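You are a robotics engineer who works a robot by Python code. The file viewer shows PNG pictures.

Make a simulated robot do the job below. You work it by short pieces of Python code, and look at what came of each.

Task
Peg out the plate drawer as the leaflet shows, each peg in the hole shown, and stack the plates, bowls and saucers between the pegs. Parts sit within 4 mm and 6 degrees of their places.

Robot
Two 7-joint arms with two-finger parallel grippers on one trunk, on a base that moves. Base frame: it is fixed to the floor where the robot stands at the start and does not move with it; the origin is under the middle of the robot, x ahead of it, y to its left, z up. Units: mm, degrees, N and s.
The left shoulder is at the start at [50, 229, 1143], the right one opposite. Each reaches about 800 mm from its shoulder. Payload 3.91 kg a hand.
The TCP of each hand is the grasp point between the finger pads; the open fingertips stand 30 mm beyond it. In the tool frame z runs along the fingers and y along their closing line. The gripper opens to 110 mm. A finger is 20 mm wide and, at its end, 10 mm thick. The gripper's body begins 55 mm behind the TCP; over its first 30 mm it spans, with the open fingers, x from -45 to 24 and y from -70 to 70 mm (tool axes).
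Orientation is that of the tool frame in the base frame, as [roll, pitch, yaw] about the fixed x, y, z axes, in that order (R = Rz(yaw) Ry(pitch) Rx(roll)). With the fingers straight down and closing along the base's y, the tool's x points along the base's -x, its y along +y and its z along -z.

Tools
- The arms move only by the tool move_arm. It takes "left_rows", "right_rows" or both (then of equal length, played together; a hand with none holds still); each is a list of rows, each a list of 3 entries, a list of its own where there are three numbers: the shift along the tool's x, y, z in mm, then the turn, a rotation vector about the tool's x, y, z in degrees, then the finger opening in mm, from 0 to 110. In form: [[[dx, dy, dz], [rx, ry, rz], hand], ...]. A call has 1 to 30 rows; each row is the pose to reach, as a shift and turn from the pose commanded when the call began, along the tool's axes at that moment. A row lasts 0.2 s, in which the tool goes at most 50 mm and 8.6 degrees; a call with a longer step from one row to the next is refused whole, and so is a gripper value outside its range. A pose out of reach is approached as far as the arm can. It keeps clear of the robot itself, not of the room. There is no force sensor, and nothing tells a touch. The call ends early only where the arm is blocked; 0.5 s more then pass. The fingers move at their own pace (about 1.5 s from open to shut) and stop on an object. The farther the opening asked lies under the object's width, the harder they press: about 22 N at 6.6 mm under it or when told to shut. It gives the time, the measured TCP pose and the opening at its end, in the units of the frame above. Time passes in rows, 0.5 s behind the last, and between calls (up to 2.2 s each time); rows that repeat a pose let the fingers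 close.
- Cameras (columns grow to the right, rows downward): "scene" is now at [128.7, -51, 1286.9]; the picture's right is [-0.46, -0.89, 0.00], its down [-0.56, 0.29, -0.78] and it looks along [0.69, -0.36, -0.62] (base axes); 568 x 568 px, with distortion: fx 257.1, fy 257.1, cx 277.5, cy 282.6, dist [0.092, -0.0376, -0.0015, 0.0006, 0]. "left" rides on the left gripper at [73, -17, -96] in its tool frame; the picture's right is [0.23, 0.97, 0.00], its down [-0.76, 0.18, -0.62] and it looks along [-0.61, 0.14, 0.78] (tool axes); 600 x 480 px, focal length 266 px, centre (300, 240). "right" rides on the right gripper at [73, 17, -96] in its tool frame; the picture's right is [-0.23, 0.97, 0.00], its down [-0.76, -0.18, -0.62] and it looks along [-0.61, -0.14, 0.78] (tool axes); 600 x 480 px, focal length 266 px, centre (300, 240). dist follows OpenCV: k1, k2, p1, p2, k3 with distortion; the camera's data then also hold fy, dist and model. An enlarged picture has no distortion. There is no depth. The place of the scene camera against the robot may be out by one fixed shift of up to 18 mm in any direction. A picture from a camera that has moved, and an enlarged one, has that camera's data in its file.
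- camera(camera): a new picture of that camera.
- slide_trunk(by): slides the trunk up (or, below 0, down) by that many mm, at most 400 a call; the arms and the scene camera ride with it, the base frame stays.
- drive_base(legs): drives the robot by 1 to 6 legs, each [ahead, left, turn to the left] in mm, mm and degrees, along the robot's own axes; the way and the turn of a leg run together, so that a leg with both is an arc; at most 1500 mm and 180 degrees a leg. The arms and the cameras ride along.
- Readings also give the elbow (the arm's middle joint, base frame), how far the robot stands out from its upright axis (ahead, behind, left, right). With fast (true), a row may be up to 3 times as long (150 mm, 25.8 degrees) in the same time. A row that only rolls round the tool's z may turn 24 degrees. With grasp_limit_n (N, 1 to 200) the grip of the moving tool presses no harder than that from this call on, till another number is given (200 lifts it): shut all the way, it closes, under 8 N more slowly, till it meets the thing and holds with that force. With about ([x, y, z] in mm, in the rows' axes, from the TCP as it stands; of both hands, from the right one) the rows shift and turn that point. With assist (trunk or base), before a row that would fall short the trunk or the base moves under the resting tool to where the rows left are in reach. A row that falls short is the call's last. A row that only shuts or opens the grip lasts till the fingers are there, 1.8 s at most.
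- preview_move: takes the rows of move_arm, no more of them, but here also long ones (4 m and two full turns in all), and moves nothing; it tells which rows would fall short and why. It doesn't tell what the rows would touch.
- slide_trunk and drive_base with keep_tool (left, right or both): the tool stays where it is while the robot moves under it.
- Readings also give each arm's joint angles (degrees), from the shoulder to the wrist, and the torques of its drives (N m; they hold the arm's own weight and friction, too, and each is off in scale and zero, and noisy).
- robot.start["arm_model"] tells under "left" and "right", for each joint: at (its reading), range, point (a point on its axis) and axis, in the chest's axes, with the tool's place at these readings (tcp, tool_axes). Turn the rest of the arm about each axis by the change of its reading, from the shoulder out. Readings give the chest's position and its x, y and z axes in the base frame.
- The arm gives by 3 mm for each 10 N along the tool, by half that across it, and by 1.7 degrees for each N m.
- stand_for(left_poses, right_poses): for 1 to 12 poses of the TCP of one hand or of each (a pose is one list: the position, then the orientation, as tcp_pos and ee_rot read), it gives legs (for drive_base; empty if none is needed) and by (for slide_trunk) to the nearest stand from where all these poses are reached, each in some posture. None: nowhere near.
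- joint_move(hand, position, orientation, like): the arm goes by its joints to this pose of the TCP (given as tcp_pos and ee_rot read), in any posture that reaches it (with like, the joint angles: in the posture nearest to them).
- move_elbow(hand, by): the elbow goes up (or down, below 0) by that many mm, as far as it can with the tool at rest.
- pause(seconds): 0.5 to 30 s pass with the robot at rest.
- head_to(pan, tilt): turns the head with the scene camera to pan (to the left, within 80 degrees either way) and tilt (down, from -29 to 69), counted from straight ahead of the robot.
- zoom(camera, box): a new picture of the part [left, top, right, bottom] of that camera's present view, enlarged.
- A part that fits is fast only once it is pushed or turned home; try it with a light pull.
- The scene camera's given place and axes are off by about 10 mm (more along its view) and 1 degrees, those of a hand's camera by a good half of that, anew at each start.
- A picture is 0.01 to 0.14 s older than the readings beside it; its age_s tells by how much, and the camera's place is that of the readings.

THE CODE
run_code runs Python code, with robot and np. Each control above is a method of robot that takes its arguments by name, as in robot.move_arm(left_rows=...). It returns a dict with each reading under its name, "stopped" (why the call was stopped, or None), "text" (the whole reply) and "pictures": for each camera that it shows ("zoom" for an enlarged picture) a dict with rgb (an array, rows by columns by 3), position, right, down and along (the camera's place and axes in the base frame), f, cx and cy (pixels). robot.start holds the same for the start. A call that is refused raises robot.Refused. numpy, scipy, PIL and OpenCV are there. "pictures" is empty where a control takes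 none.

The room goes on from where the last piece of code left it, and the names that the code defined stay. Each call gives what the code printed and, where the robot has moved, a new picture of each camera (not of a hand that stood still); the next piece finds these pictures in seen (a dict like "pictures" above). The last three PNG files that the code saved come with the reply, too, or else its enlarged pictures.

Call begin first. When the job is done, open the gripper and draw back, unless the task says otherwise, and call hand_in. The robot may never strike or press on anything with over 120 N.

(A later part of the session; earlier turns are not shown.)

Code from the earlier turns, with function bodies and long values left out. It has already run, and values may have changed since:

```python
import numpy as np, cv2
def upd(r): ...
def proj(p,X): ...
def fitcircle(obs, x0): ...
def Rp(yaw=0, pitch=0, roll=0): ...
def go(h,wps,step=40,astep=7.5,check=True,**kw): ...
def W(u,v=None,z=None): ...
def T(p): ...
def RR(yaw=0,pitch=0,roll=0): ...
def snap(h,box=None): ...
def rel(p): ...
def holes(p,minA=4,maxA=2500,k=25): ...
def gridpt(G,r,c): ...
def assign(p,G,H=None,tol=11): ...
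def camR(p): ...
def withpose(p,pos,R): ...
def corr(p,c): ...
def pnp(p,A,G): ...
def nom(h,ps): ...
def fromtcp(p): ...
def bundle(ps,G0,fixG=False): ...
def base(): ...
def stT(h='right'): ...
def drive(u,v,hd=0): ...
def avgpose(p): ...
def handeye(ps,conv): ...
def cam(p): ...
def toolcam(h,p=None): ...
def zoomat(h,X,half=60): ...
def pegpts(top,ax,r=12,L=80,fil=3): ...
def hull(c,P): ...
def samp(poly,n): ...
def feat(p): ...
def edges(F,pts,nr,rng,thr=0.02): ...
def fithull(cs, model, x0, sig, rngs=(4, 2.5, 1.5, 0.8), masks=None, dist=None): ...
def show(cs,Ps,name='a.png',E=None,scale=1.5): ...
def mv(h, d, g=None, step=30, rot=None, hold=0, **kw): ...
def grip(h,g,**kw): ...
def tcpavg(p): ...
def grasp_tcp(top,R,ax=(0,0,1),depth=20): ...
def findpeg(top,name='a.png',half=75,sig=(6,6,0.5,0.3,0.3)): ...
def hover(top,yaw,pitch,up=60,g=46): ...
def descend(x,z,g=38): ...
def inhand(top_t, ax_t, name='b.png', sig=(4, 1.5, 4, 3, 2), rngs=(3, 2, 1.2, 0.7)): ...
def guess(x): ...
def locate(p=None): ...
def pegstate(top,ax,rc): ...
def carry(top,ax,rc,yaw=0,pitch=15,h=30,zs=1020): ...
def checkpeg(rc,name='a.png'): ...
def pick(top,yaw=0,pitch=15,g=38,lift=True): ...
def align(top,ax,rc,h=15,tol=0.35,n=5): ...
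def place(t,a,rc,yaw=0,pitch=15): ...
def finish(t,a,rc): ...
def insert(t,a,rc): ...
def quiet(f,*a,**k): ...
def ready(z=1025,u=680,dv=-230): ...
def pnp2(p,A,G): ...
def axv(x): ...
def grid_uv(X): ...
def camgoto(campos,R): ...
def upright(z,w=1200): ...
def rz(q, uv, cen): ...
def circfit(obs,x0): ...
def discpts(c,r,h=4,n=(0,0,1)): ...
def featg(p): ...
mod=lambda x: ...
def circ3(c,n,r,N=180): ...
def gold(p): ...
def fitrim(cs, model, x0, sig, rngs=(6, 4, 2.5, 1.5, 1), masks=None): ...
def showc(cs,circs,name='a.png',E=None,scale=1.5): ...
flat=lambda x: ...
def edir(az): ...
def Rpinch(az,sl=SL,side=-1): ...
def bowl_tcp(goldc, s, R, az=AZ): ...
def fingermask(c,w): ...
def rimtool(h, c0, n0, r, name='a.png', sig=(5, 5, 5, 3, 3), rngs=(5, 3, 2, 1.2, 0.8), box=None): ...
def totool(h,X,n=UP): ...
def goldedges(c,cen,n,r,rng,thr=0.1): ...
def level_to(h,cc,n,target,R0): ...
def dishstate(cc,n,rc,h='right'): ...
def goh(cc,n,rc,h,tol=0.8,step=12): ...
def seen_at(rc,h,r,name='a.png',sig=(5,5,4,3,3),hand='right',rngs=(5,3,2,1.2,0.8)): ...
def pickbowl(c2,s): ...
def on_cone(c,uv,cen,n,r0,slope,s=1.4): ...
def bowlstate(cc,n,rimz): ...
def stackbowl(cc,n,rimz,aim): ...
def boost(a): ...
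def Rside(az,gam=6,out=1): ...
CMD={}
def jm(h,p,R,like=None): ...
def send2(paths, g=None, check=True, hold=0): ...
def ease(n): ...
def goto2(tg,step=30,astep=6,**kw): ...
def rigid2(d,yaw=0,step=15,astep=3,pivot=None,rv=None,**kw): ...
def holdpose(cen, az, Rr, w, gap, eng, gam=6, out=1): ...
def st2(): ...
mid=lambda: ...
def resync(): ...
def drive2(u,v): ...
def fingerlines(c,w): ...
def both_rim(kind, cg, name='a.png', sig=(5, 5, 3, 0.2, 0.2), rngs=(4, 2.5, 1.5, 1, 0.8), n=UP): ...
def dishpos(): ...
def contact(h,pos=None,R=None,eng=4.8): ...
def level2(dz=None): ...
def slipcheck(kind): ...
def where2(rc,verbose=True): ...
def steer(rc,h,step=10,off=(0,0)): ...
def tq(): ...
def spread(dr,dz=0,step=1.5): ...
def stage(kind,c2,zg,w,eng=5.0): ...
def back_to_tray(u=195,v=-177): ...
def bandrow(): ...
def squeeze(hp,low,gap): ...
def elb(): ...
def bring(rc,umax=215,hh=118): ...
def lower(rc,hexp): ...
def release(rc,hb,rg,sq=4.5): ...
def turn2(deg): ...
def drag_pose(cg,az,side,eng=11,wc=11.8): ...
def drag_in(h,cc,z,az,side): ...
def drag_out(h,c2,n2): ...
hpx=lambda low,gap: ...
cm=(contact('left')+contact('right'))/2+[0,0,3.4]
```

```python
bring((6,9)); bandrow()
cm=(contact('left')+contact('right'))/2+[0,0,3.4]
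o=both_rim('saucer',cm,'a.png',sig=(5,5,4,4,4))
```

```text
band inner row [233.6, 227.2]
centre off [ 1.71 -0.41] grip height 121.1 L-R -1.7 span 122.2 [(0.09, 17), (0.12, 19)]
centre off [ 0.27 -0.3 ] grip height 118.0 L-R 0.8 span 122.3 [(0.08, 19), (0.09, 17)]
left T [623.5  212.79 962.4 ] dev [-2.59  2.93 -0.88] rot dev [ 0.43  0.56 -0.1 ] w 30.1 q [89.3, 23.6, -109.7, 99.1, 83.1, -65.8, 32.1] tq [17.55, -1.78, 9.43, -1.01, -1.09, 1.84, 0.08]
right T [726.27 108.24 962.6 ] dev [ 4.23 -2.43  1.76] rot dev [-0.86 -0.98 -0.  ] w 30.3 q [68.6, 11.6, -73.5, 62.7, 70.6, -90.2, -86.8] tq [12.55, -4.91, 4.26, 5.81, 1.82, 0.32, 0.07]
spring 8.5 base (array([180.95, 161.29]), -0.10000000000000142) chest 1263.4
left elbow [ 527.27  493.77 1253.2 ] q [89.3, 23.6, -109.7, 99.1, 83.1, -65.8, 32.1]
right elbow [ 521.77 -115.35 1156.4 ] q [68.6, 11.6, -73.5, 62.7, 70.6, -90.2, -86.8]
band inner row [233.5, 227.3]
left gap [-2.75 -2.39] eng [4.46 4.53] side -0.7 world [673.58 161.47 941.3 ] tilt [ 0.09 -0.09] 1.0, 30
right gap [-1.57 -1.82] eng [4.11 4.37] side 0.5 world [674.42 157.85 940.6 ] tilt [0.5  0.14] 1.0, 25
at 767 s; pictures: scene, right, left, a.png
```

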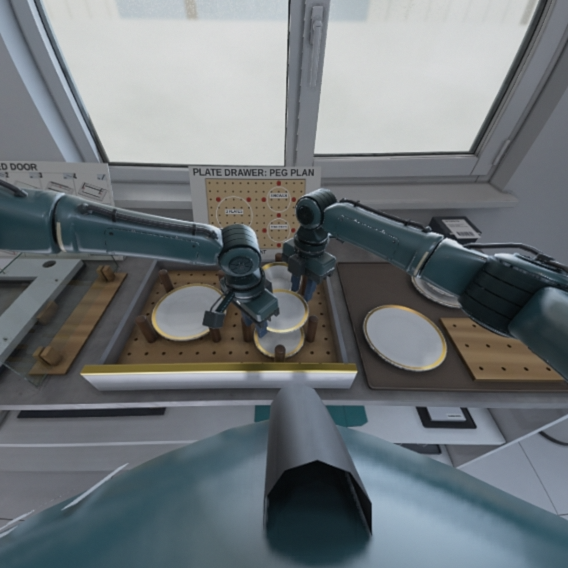

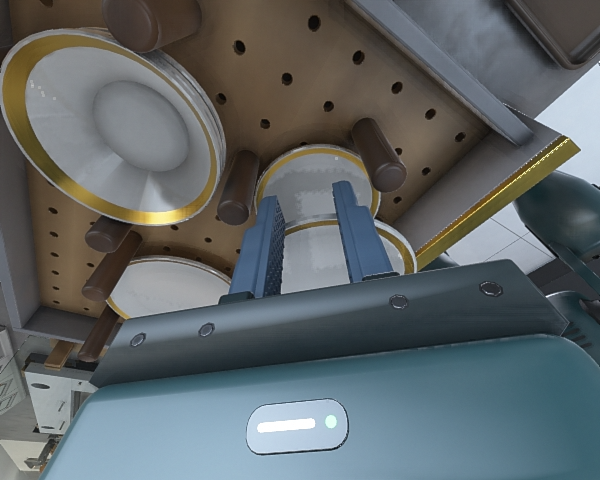

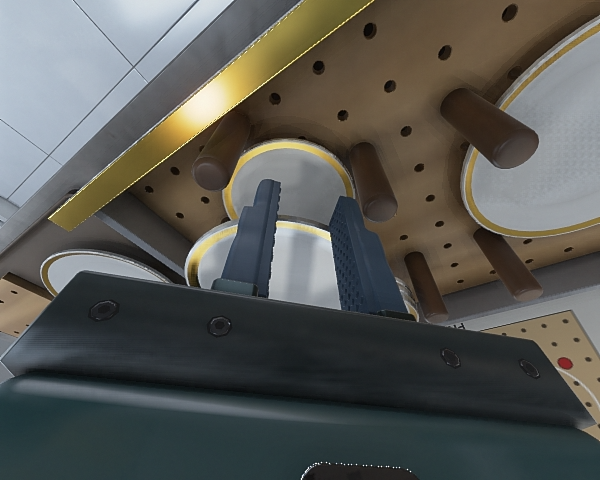

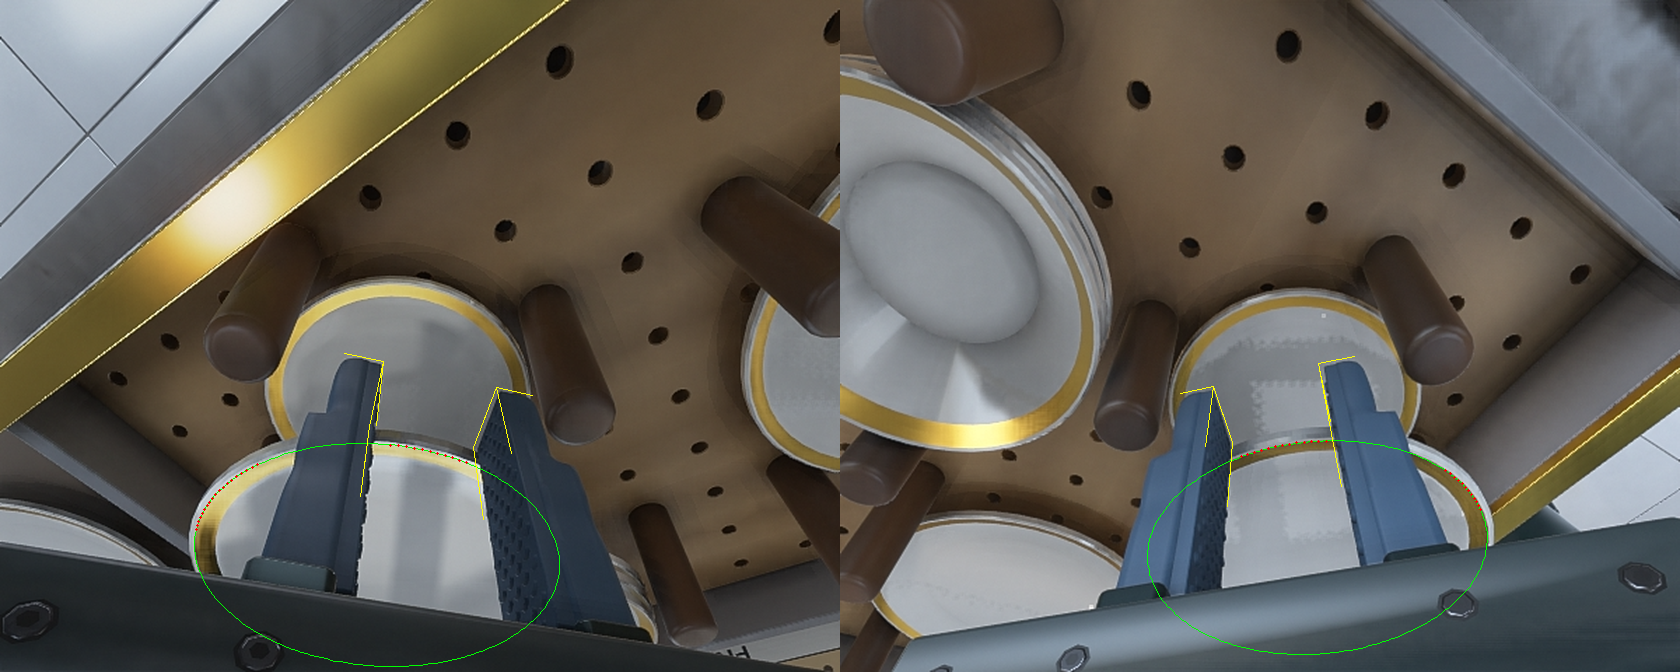

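```python
d=lower((6,9),27.5); print(d); st2(); bandrow()
```

```text
centre off [ 0.28 -0.31] grip height 118.0 L-R 0.9 span 122.4 [(0.08, 19), (0.11, 19)]
centre off [-0.27  0.22] grip height 93.0 L-R -0.5 span 122.0 [(0.1, 19), (0.17, 18)]
centre off [ 0.87 -0.65] grip height 60.2 L-R -0.5 span 122.2 [(0.11, 15), (0.12, 15)]
centre off [-0.86 -0.47] grip height 35.2 L-R 0.7 span 122.0 [(0.12, 10), (-1.0, 0)]
centre off [-0.05  0.22] grip height 31.9 L-R 0.6 span 122.6 [(0.12, 10), (-1.0, 0)]
centre off [0.22 0.66] grip height 30.0 L-R 0.8 span 122.3 [(0.13, 10), (0.1, 10)]
lag -0.3 [17.7, 12.1]
centre off [0.79 0.58] grip height 28.8 L-R 0.7 span 122.3 [(0.12, 9), (0.1, 11)]
lag -0.0 [17.7, 11.6]
centre off [0.83 0.68] grip height 28.5 L-R 0.3 span 122.3 [(0.12, 9), (0.11, 10)]
lag 1.1 [16.2, 11.5]
centre off [0.84 0.69] grip height 28.0 L-R 0.1 span 122.2 [(0.13, 9), (0.1, 10)]
lag 2.2 [16.0, 9.9]
[ 0.84  0.69 28.02]
left T [624.55 213.43 871.5 ] dev [-1.51  2.36  1.05] rot dev [0.28 0.28 0.  ] w 30.1 q [79.5, 20.2, -114.2, 90.3, 75.6, -57.8, 31.4] tq [16.04, -1.72, 7.9, -0.31, -1.05, 1.53, 0.11]
right T [728.19 109.47 871.8 ] dev [ 6.17 -2.42  3.8 ] rot dev [-1.   -0.98  0.1 ] w 30.4 q [61.8, 6.7, -75.6, 50.2, 66.5, -80.3, -93.3] tq [9.89, -5.08, 2.48, 5.2, 1.67, 0.36, 0.07]
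spring 8.7 base (array([180.95, 161.29]), -0.10000000000000142) chest 1263.2
band inner row [219.5, 227.6]
at 774 s; pictures: scene, right, left, 1506_zoom.png, 1507_zoom.png
```

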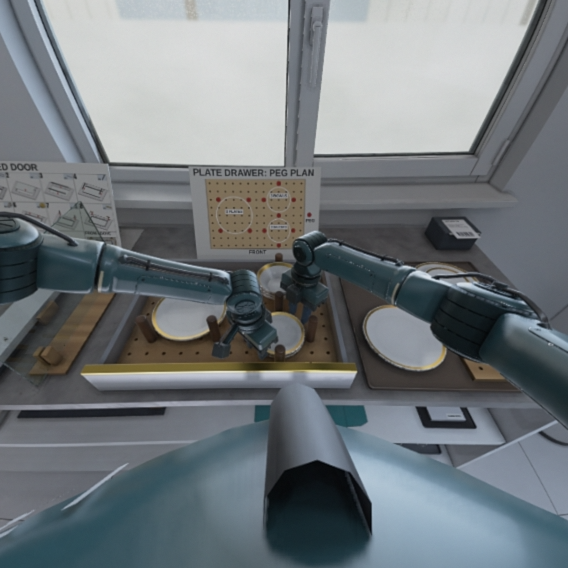

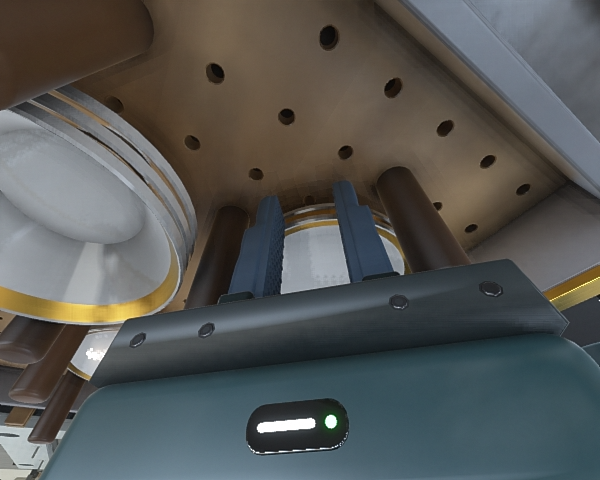

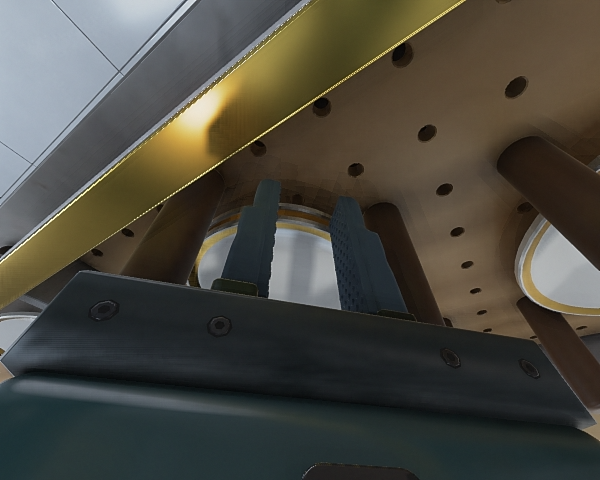

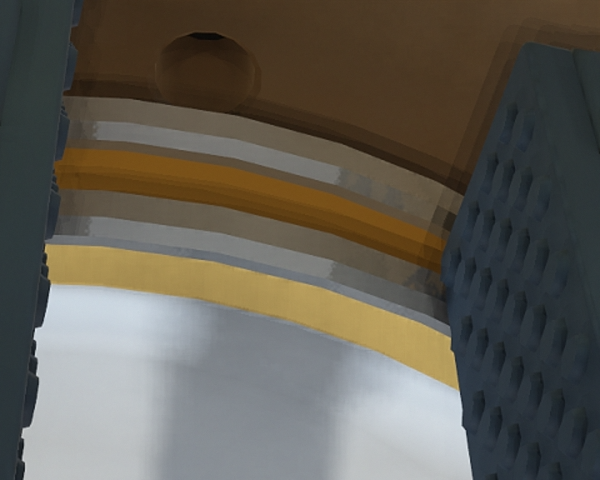

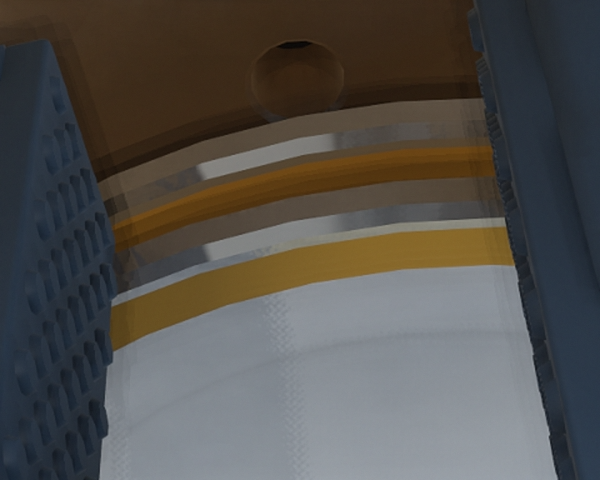

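```python
release((6,9),31,61.26,4.2)
```

```text
left rim in tool [-60.39   1.64 143.15] [-0.111, -0.005, -0.994] (0.94, 115) | world [673.97 163.32 850.7 ] tilt [-0.16 -0.19]
DISH at (6, 9) off [-0.2   1.95] band height 30.8 tilt [-0.13 -0.13] pnp 0.08 21
right rim in tool [-62.27  -0.53 142.43] [-0.096, -0.001, -0.995] (0.94, 115) | world [674.11 161.37 850.35] tilt [-0.07 -0.06]
DISH at (6, 9) off [0.27 1.49] band height 30.4 tilt [-0.12  0.02] pnp 0.1 27
at 778 s; pictures: scene, right, left, a.png, b.png
```

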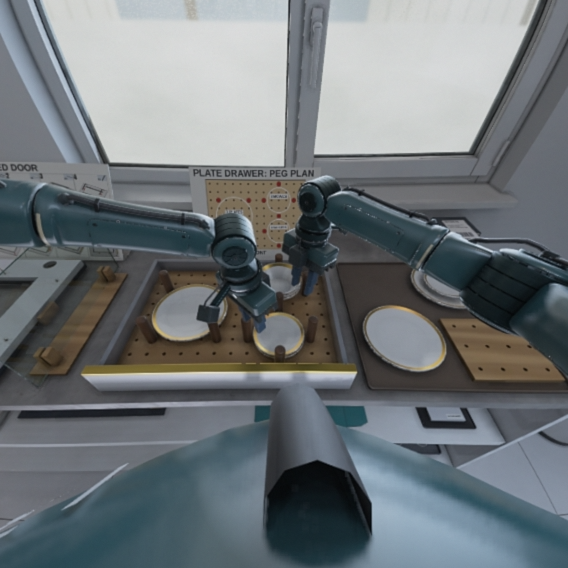

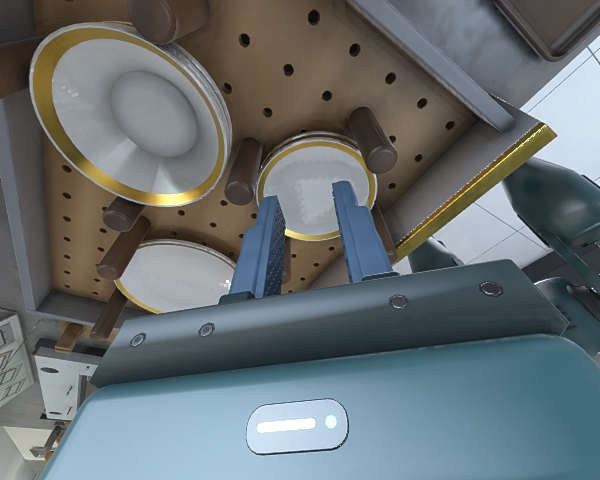

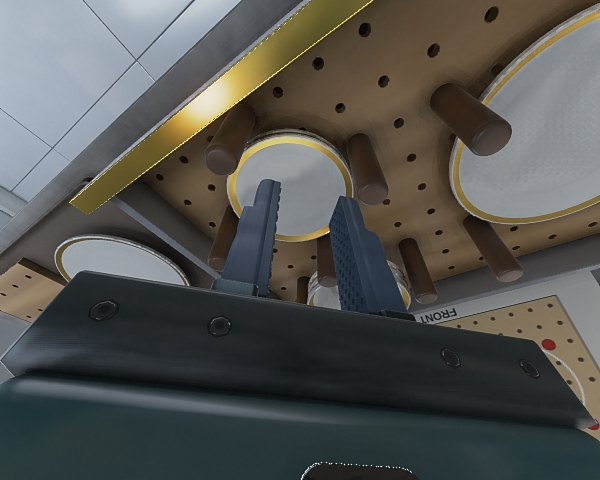

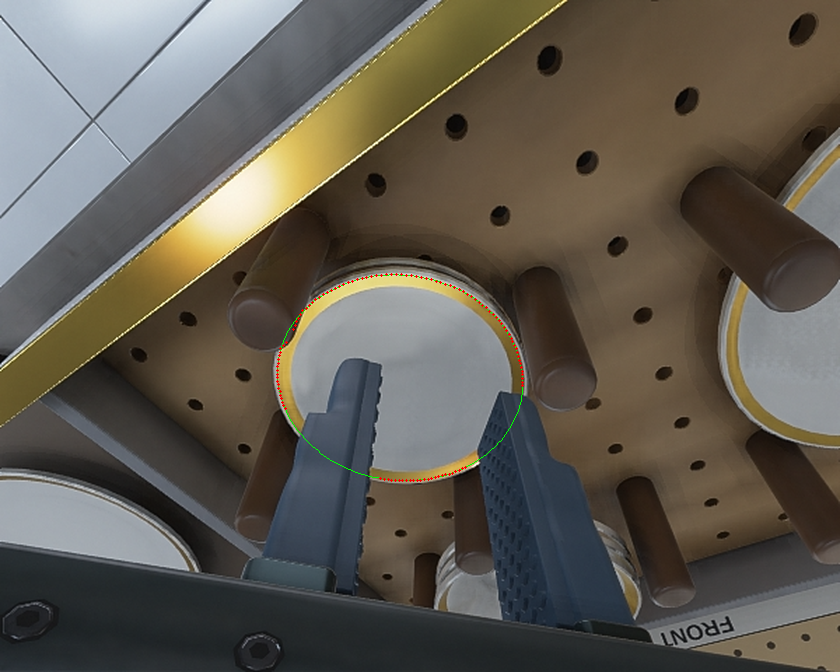

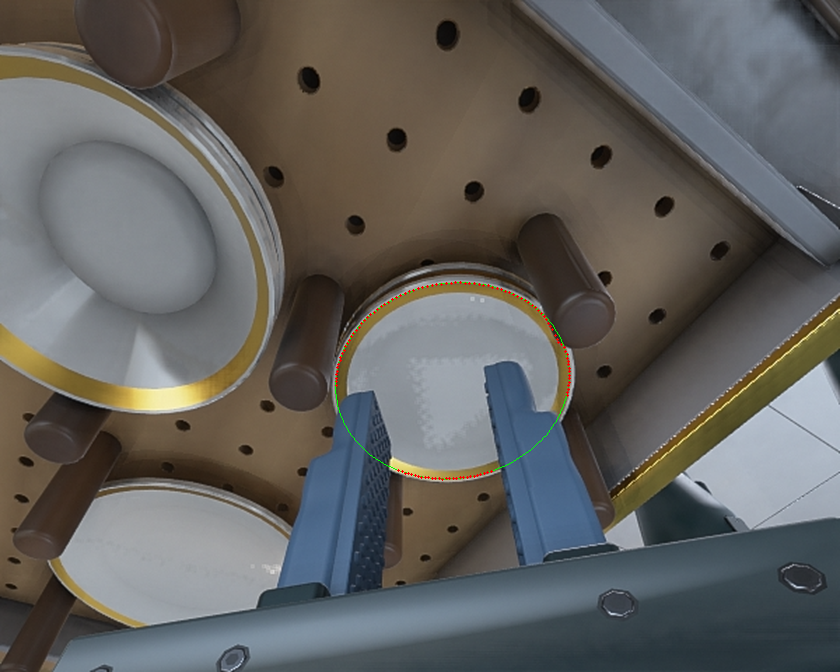

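```python
back_to_tray(195,-158); elb()
cg,hp,low=stage('plate',(690.5,-157.5),827.2,40); elb()
```

```text
left elbow [ 533.89  196.44 1258.3 ] q [90.0, 27.2, -106.3, 92.5, 92.0, -68.0, -24.6]
right elbow [ 503.37 -496.7  1132.5 ] q [61.4, 24.5, -67.4, 91.7, 66.6, -94.5, -31.0]
left gap [-6.37 -7.06] eng [-70.61 -70.57] side 1.6 world [ 691.72 -155.64  826.5 ] tilt [-0.04 -0.09] 1.0, 74
right gap [-1.72 -1.59] eng [-71.68 -71.41] side -0.3 world [ 689.59 -157.76  827.91] tilt [-0.    0.07] 1.0, 67
dish at [ 690.66 -156.7   827.2 ]
left T [691.32 -45.76 847.1 ] dev [ 0.66 -1.03  0.28] rot dev [-0.2 -0.   0. ] w 39.9 q [74.9, 23.6, -110.6, 74.9, 86.6, -55.9, -36.4] tq [15.68, -0.21, 5.11, 0.81, 0.08, 0.01, -0.03]
right T [ 691.37 -266.97  849.2 ] dev [0.71 1.71 2.38] rot dev [-0.4  -0.4   0.26] w 40.2 q [51.2, 23.9, -70.8, 75.1, 59.3, -78.1, -43.5] tq [12.19, 0.92, 4.06, 3.59, 0.06, 0.23, -0.01]
spring -2.7 base (array([ 196.46, -156.72]), -0.20000000000000284) chest 1265.2
left gap [2.15 1.71] eng [4.99 4.98] side 1.1 world [ 691.36 -155.74  827.79] tilt [ 0.04 -0.03] 1.0, 23
right gap [4.4  4.35] eng [3.65 3.94] side 0.2 world [ 690.5  -156.33  828.37] tilt [0.02 0.05] 1.0, 20
left elbow [ 528.68  177.62 1180.2 ] q [74.9, 23.6, -110.6, 74.9, 86.6, -55.9, -36.4]
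right elbow [ 476.71 -494.58 1086.7 ] q [51.2, 23.9, -70.8, 75.1, 59.3, -78.1, -43.5]
at 789 s; pictures: scene, right, left, a.png
```

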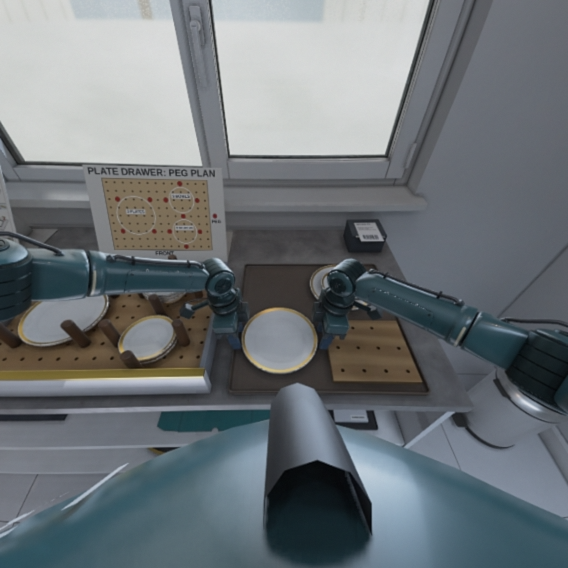

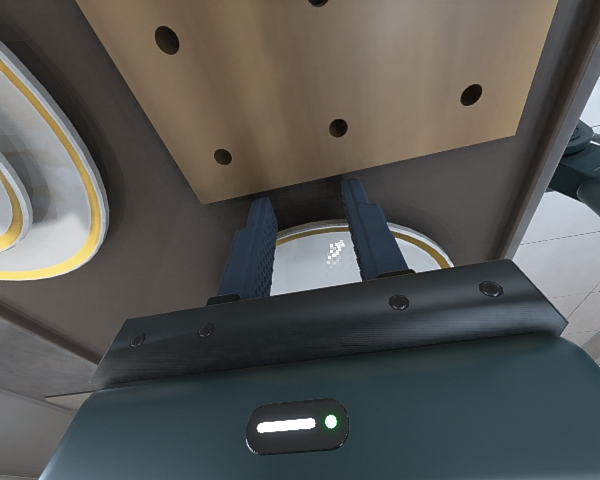

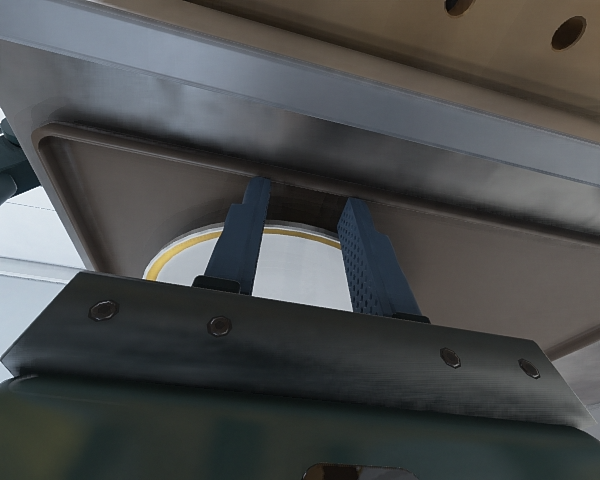

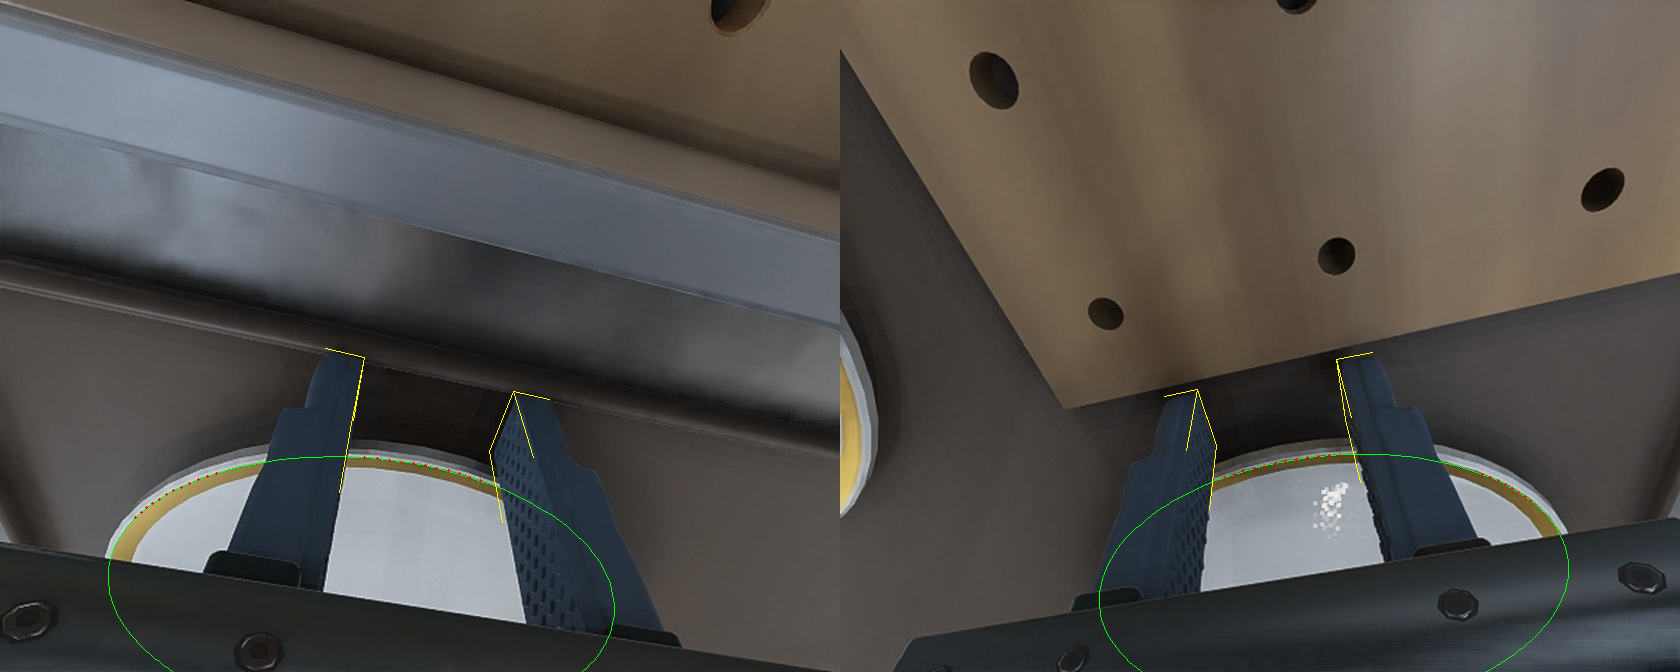

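```python
upd(robot.move_elbow(hand='left',by=12)); upd(robot.pause(seconds=0.5)); st2(); elb()
hp0=hp
hpx=lambda low,gap:{h:(p-[0,0,1.5 if h=='right' else 0],R) for h,(p,R) in hp0(low,gap).items()}
goto2(hpx(low,4.5),step=1,hold=1); st2()
o=both_rim('plate',cg,None)
```

```text
left T [689.54 -46.43 846.5 ] dev [-1.12 -1.7  -0.32] rot dev [-0.2 -0.   0. ] w 39.9 q [76.4, 22.9, -113.4, 74.7, 88.6, -54.3, -36.4] tq [15.58, -0.37, 5.18, 0.36, 0.04, -0.11, -0.04]
right T [ 691.34 -266.87  849.3 ] dev [0.68 1.8  2.48] rot dev [-0.4  -0.4   0.26] w 40.2 q [51.2, 23.8, -70.9, 75.0, 59.3, -78.0, -43.5] tq [12.13, 0.53, 3.93, 3.62, 0.07, 0.18, -0.01]
spring -3.5 base (array([ 196.46, -156.72]), -0.20000000000000284) chest 1266.3
left elbow [ 532.48  174.52 1189.1 ] q [76.4, 22.9, -113.4, 74.7, 88.6, -54.3, -36.4]
right elbow [ 476.71 -494.58 1086.7 ] q [51.2, 23.8, -70.9, 75.0, 59.3, -78.0, -43.5]
left T [689.47 -46.55 846.5 ] dev [-1.19 -1.82 -0.32] rot dev [-0.2  0.  -0.1] w 39.9 q [76.4, 22.9, -113.4, 74.7, 88.6, -54.3, -36.4] tq [16.08, 0.03, 5.06, 0.82, 0.06, -0.06, -0.01]
right T [ 691.02 -269.18  847.2 ] dev [ 0.36 -0.5   1.88] rot dev [-0.4  -0.4   0.26] w 40.2 q [51.0, 23.7, -70.9, 74.6, 59.2, -77.7, -43.7] tq [12.04, 0.38, 3.72, 3.37, 0.03, 0.28, -0.01]
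spring -1.3 base (array([ 196.46, -156.72]), -0.20000000000000284) chest 1266.3
left gap [1.65 1.22] eng [4.63 4.63] side 1.1 world [ 690.36 -155.92  827.27] tilt [ 0.03 -0.02] 1.0, 23
right gap [5.32 5.16] eng [5.37 5.66] side 0.5 world [ 690.27 -156.59  828.1 ] tilt [0.04 0.02] 1.0, 19
at 791 s; pictures: scene, 1543_zoom.png, 1544_zoom.png
```

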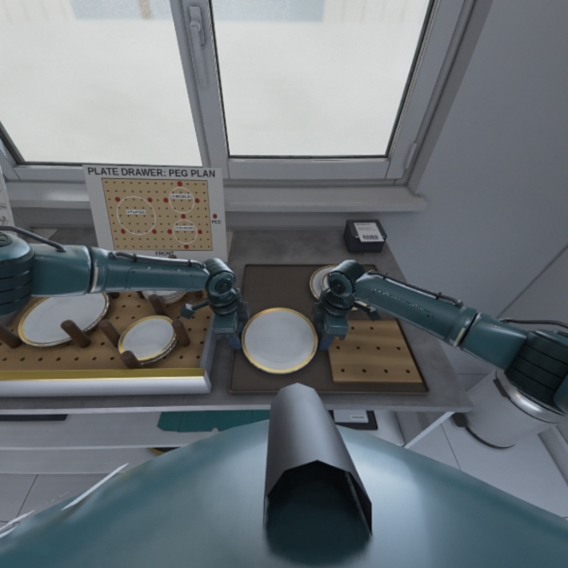

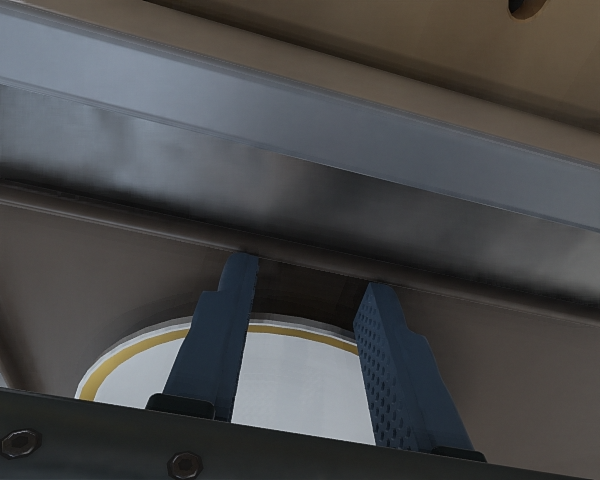

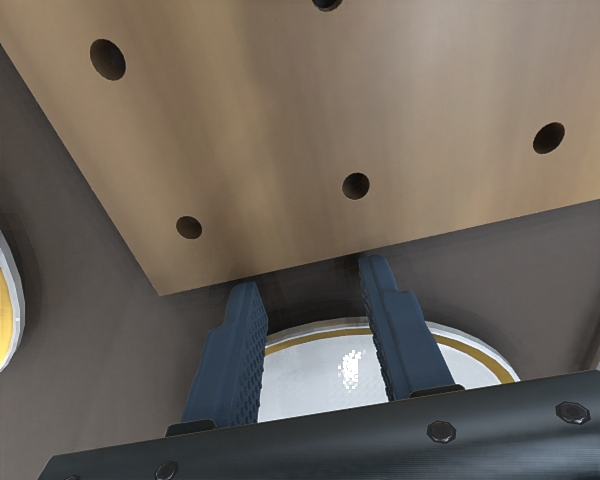

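```python
r0,r1,r2=squeeze(hpx,low,-6.8)
cm=(contact('left')+contact('right'))/2+[0,0,4.2]
o=both_rim('plate',cm,'a.png',sig=(5,5,4,4,4))
```

```text
left T [689.6  -53.32 846.8 ] dev [-1.06  2.71 -0.02] rot dev [ 0.5  -0.1   0.41] w 40.0 q [76.4, 22.0, -113.4, 74.5, 88.0, -54.8, -34.8] tq [15.38, -5.46, 7.61, 3.41, 0.95, 1.29, -0.15]
right T [ 691.9  -261.98  848.5 ] dev [ 1.25 -4.6   3.18] rot dev [-1.   -0.4   0.06] w 40.5 q [51.3, 22.5, -71.2, 74.0, 58.7, -78.4, -43.0] tq [12.04, -3.77, 3.74, 5.59, 0.82, 2.18, 0.09]
spring 7.3 base (array([ 196.46, -156.72]), -0.20000000000000284) chest 1266.4
band inner row [233.5, 228.4]
band inner row [233.3, 228.4]
band inner row [233.3, 228.5]
left T [688.54 -52.61 850.4 ] dev [-2.12  3.42 -1.42] rot dev [0.6 0.  0.1] w 40.3 q [76.8, 22.1, -113.3, 74.9, 88.0, -55.4, -34.7] tq [16.97, -4.83, 8.49, 3.71, 1.0, 1.39, -0.14]
right T [ 689.7 -263.3  850.3] dev [-0.96 -5.93 -0.02] rot dev [-1.3  -0.4  -0.04] w 40.5 q [51.4, 22.8, -71.2, 75.0, 58.5, -79.0, -42.2] tq [13.56, -3.78, 4.93, 7.02, 1.05, 2.17, -0.03]
spring 9.3 base (array([ 196.46, -156.72]), -0.20000000000000284) chest 1266.3
left gap [-2.17 -2.28] eng [4.95 4.93] side 0.3 world [ 689.37 -157.06  831.02] tilt [ 0.07 -0.16] 1.0, 25
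right gap [-1.96 -2.12] eng [4.89 5.28] side 0.4 world [ 689.41 -159.46  830.03] tilt [0.2  0.18] 1.0, 23
at 798 s; pictures: scene, right, left, a.png
```

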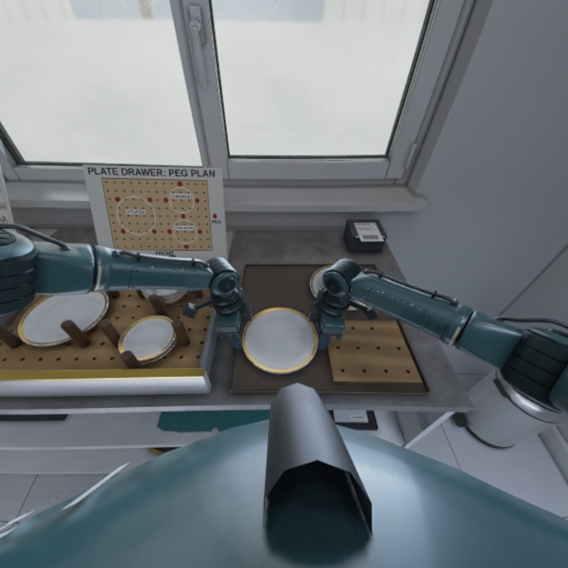

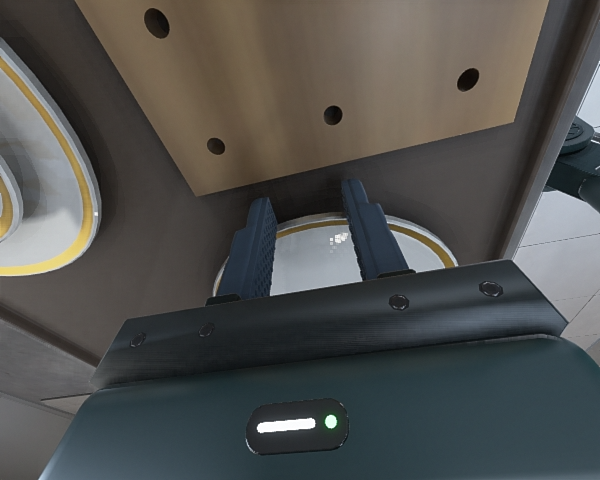

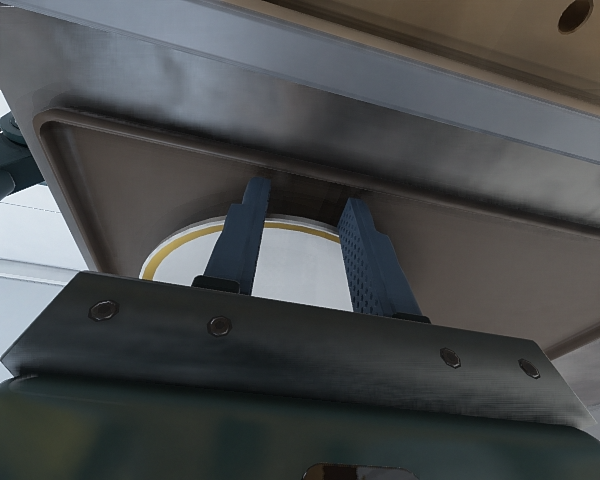

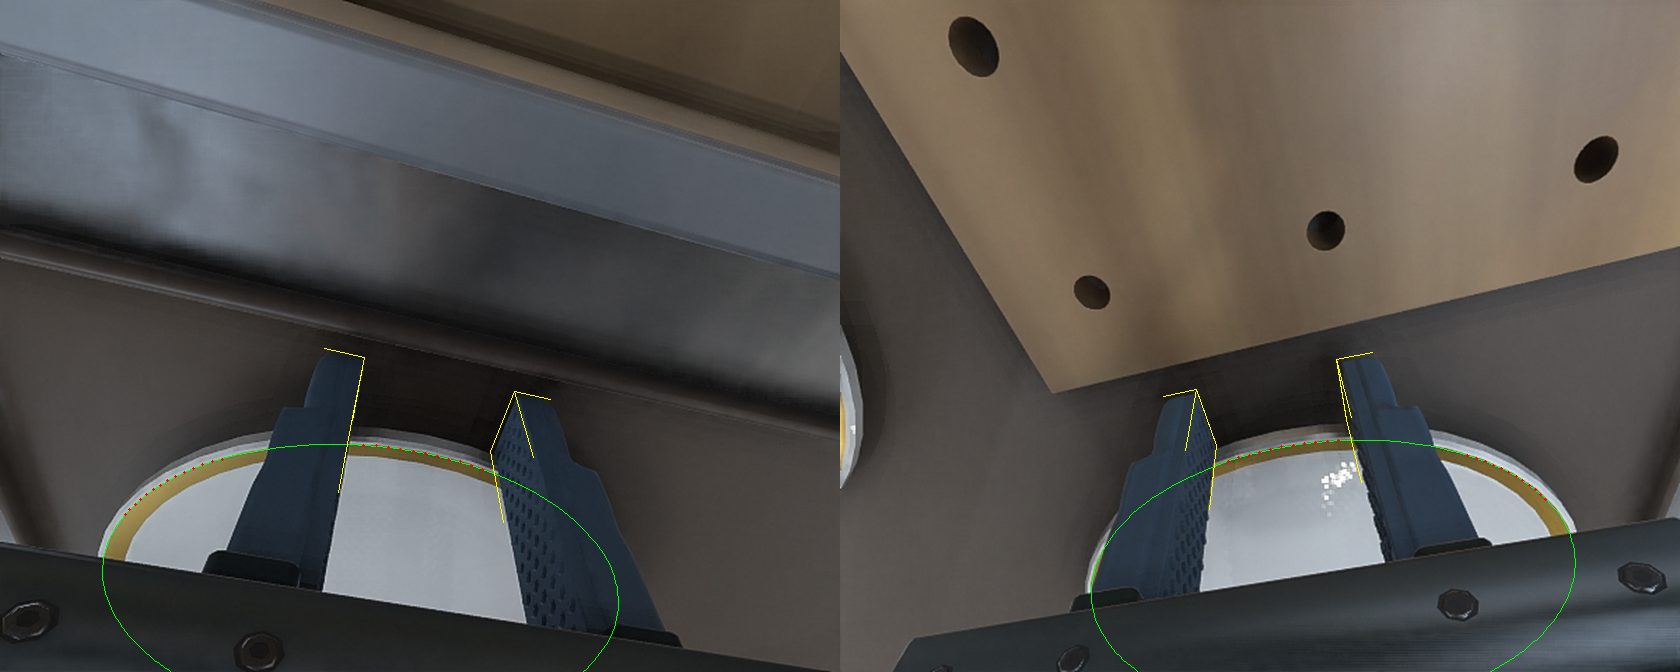

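```python
rigid2([0,0,10],step=4); rigid2([34,0,0],step=7,hold=1); bandrow(); st2()
cm=(contact('left')+contact('right'))/2+[0,0,4.2]
o=both_rim('plate',cm,None,sig=(5,5,4,4,4))
assert min(o['left']['eng'].min(),o['right']['eng'].min())>3.5
rigid2([0,0,105],step=14,hold=1); bandrow(); st2(); elb()
cm=(contact('left')+contact('right'))/2+[0,0,4.2]
o=both_rim('plate',cm,'a.png',sig=(5,5,4,4,4))
```

```text
band inner row [233.3, 228.4]
left T [723.32 -51.56 859.4 ] dev [-1.34  4.47 -2.42] rot dev [0.6  0.2  0.28] w 40.3 q [77.1, 18.8, -111.6, 65.8, 93.1, -57.7, -42.0] tq [17.14, -6.12, 8.58, 3.51, 1.23, 1.19, -0.16]
right T [ 723.52 -262.55  860.3 ] dev [-1.14 -5.18 -0.02] rot dev [-1.4  -0.2   0.08] w 40.5 q [54.9, 18.8, -69.9, 65.7, 60.3, -79.4, -47.7] tq [15.07, -4.42, 5.08, 7.06, 1.17, 2.1, 0.03]
spring 9.6 base (array([ 196.46, -156.72]), -0.20000000000000284) chest 1265.8
left gap [-2.11 -2.27] eng [4.88 4.93] side 0.4 world [ 724.49 -156.74  839.48] tilt [ 0.11 -0.05] 1.0, 25
right gap [-1.64 -1.89] eng [4.6 4.9] side 0.6 world [ 722.77 -158.48  840.32] tilt [0.23 0.11] 1.0, 23
band inner row [233.3, 228.4]
left T [723.2  -51.18 964.  ] dev [-1.46  4.85 -2.82] rot dev [0.8 0.  0.4] w 40.3 q [88.5, 24.0, -108.5, 77.5, 96.3, -66.9, -37.6] tq [17.71, -5.99, 9.83, 3.16, 1.68, 1.69, -0.19]
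right T [ 724.69 -260.93  964.4 ] dev [ 0.03 -3.55 -0.92] rot dev [-1.5  -0.3  -0.03] w 40.5 q [62.8, 22.7, -66.9, 77.3, 65.8, -91.5, -41.8] tq [14.84, -3.87, 5.84, 6.37, 1.3, 2.78, 0.03]
spring 8.4 base (array([ 196.46, -156.72]), -0.20000000000000284) chest 1264.8
left elbow [ 538.07  184.44 1251.9 ] q [88.5, 24.0, -108.5, 77.5, 96.3, -66.9, -37.6]
right elbow [ 509.5  -488.18 1137.7 ] q [62.8, 22.7, -66.9, 77.3, 65.8, -91.5, -41.8]
left gap [-2.13 -2.24] eng [4.91 4.97] side 0.3 world [ 724.02 -155.99  944.07] tilt [-0.04 -0.16] 1.0, 25
right gap [-1.93 -2.2 ] eng [4.92 5.24] side 0.6 world [ 723.18 -157.88  944.21] tilt [0.2  0.24] 1.0, 23
at 803 s; pictures: scene, right, left, a.png
```

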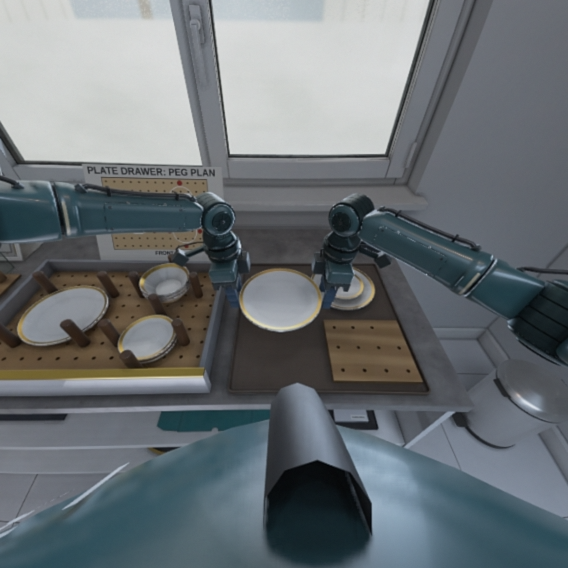

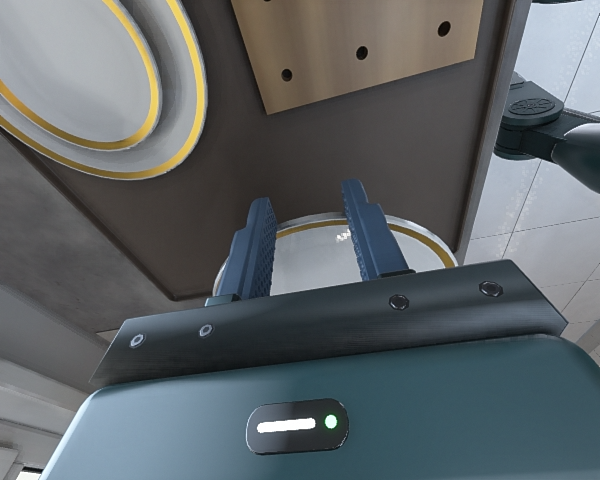

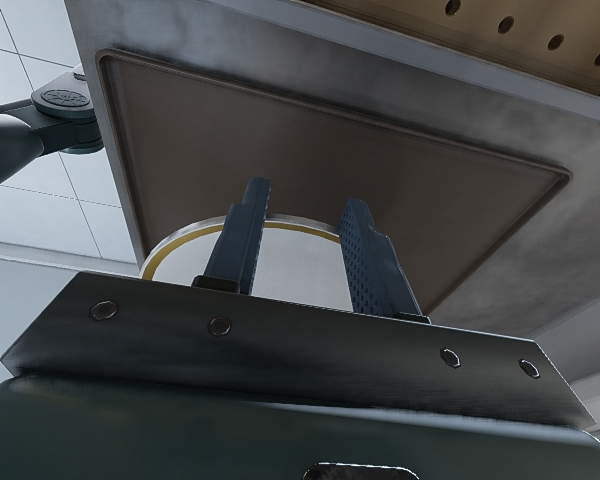

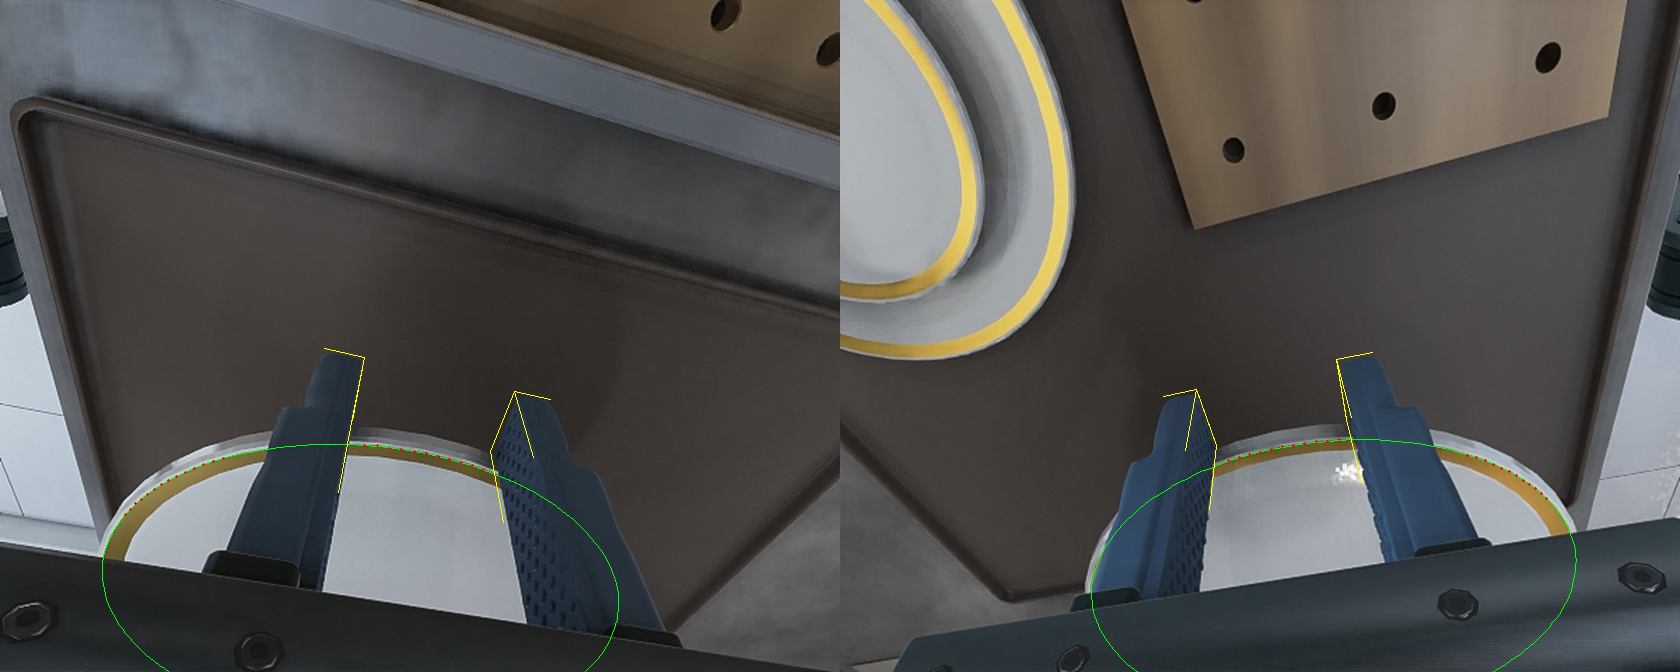

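```python
bring((4,3)); bandrow()
cm=(contact('left')+contact('right'))/2+[0,0,4.2]
o=both_rim('plate',cm,'a.png',sig=(5,5,4,4,4))
```

```text
band inner row [233.5, 228.4]
centre off [-9.93  7.05] grip height 120.8 L-R -0.3 span 186.2 [(0.08, 13), (0.12, 25)]
centre off [-0.28  0.24] grip height 118.7 L-R -0.6 span 186.2 [(0.14, 17), (0.11, 26)]
left T [750.82 507.76 961.7 ] dev [-0.96  6.03 -2.34] rot dev [0.8 0.2 0.3] w 40.3 q [87.7, 21.9, -107.8, 73.8, 96.8, -67.5, -39.0] tq [17.28, -6.59, 9.76, 3.69, 1.64, 1.88, -0.08]
right T [751.41 295.53 963.7 ] dev [-1.   -4.86  1.16] rot dev [-1.5  -0.3  -0.11] w 40.5 q [63.2, 22.4, -66.7, 74.6, 65.9, -91.0, -44.0] tq [15.14, -5.2, 5.51, 6.26, 1.36, 2.91, 0.02]
spring 10.9 base (array([216.95, 410.25]), -0.20000000000000284) chest 1263.2
left elbow [ 559.72  735.33 1245.4 ] q [87.7, 21.9, -107.8, 73.8, 96.8, -67.5, -39.0]
right elbow [ 531.2   77.6 1136.8] q [63.2, 22.4, -66.7, 74.6, 65.9, -91.0, -44.0]
band inner row [233.3, 228.4]
left gap [-1.82 -1.78] eng [4.37 4.38] side -0.1 world [751.37 402.3  942.53] tilt [0.17 0.52] 1.0, 25
right gap [-1.85 -2.13] eng [4.71 5.16] side 0.7 world [750.01 400.53 942.44] tilt [0.34 0.71] 1.0, 24
at 810 s; pictures: scene, right, left, a.png
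```

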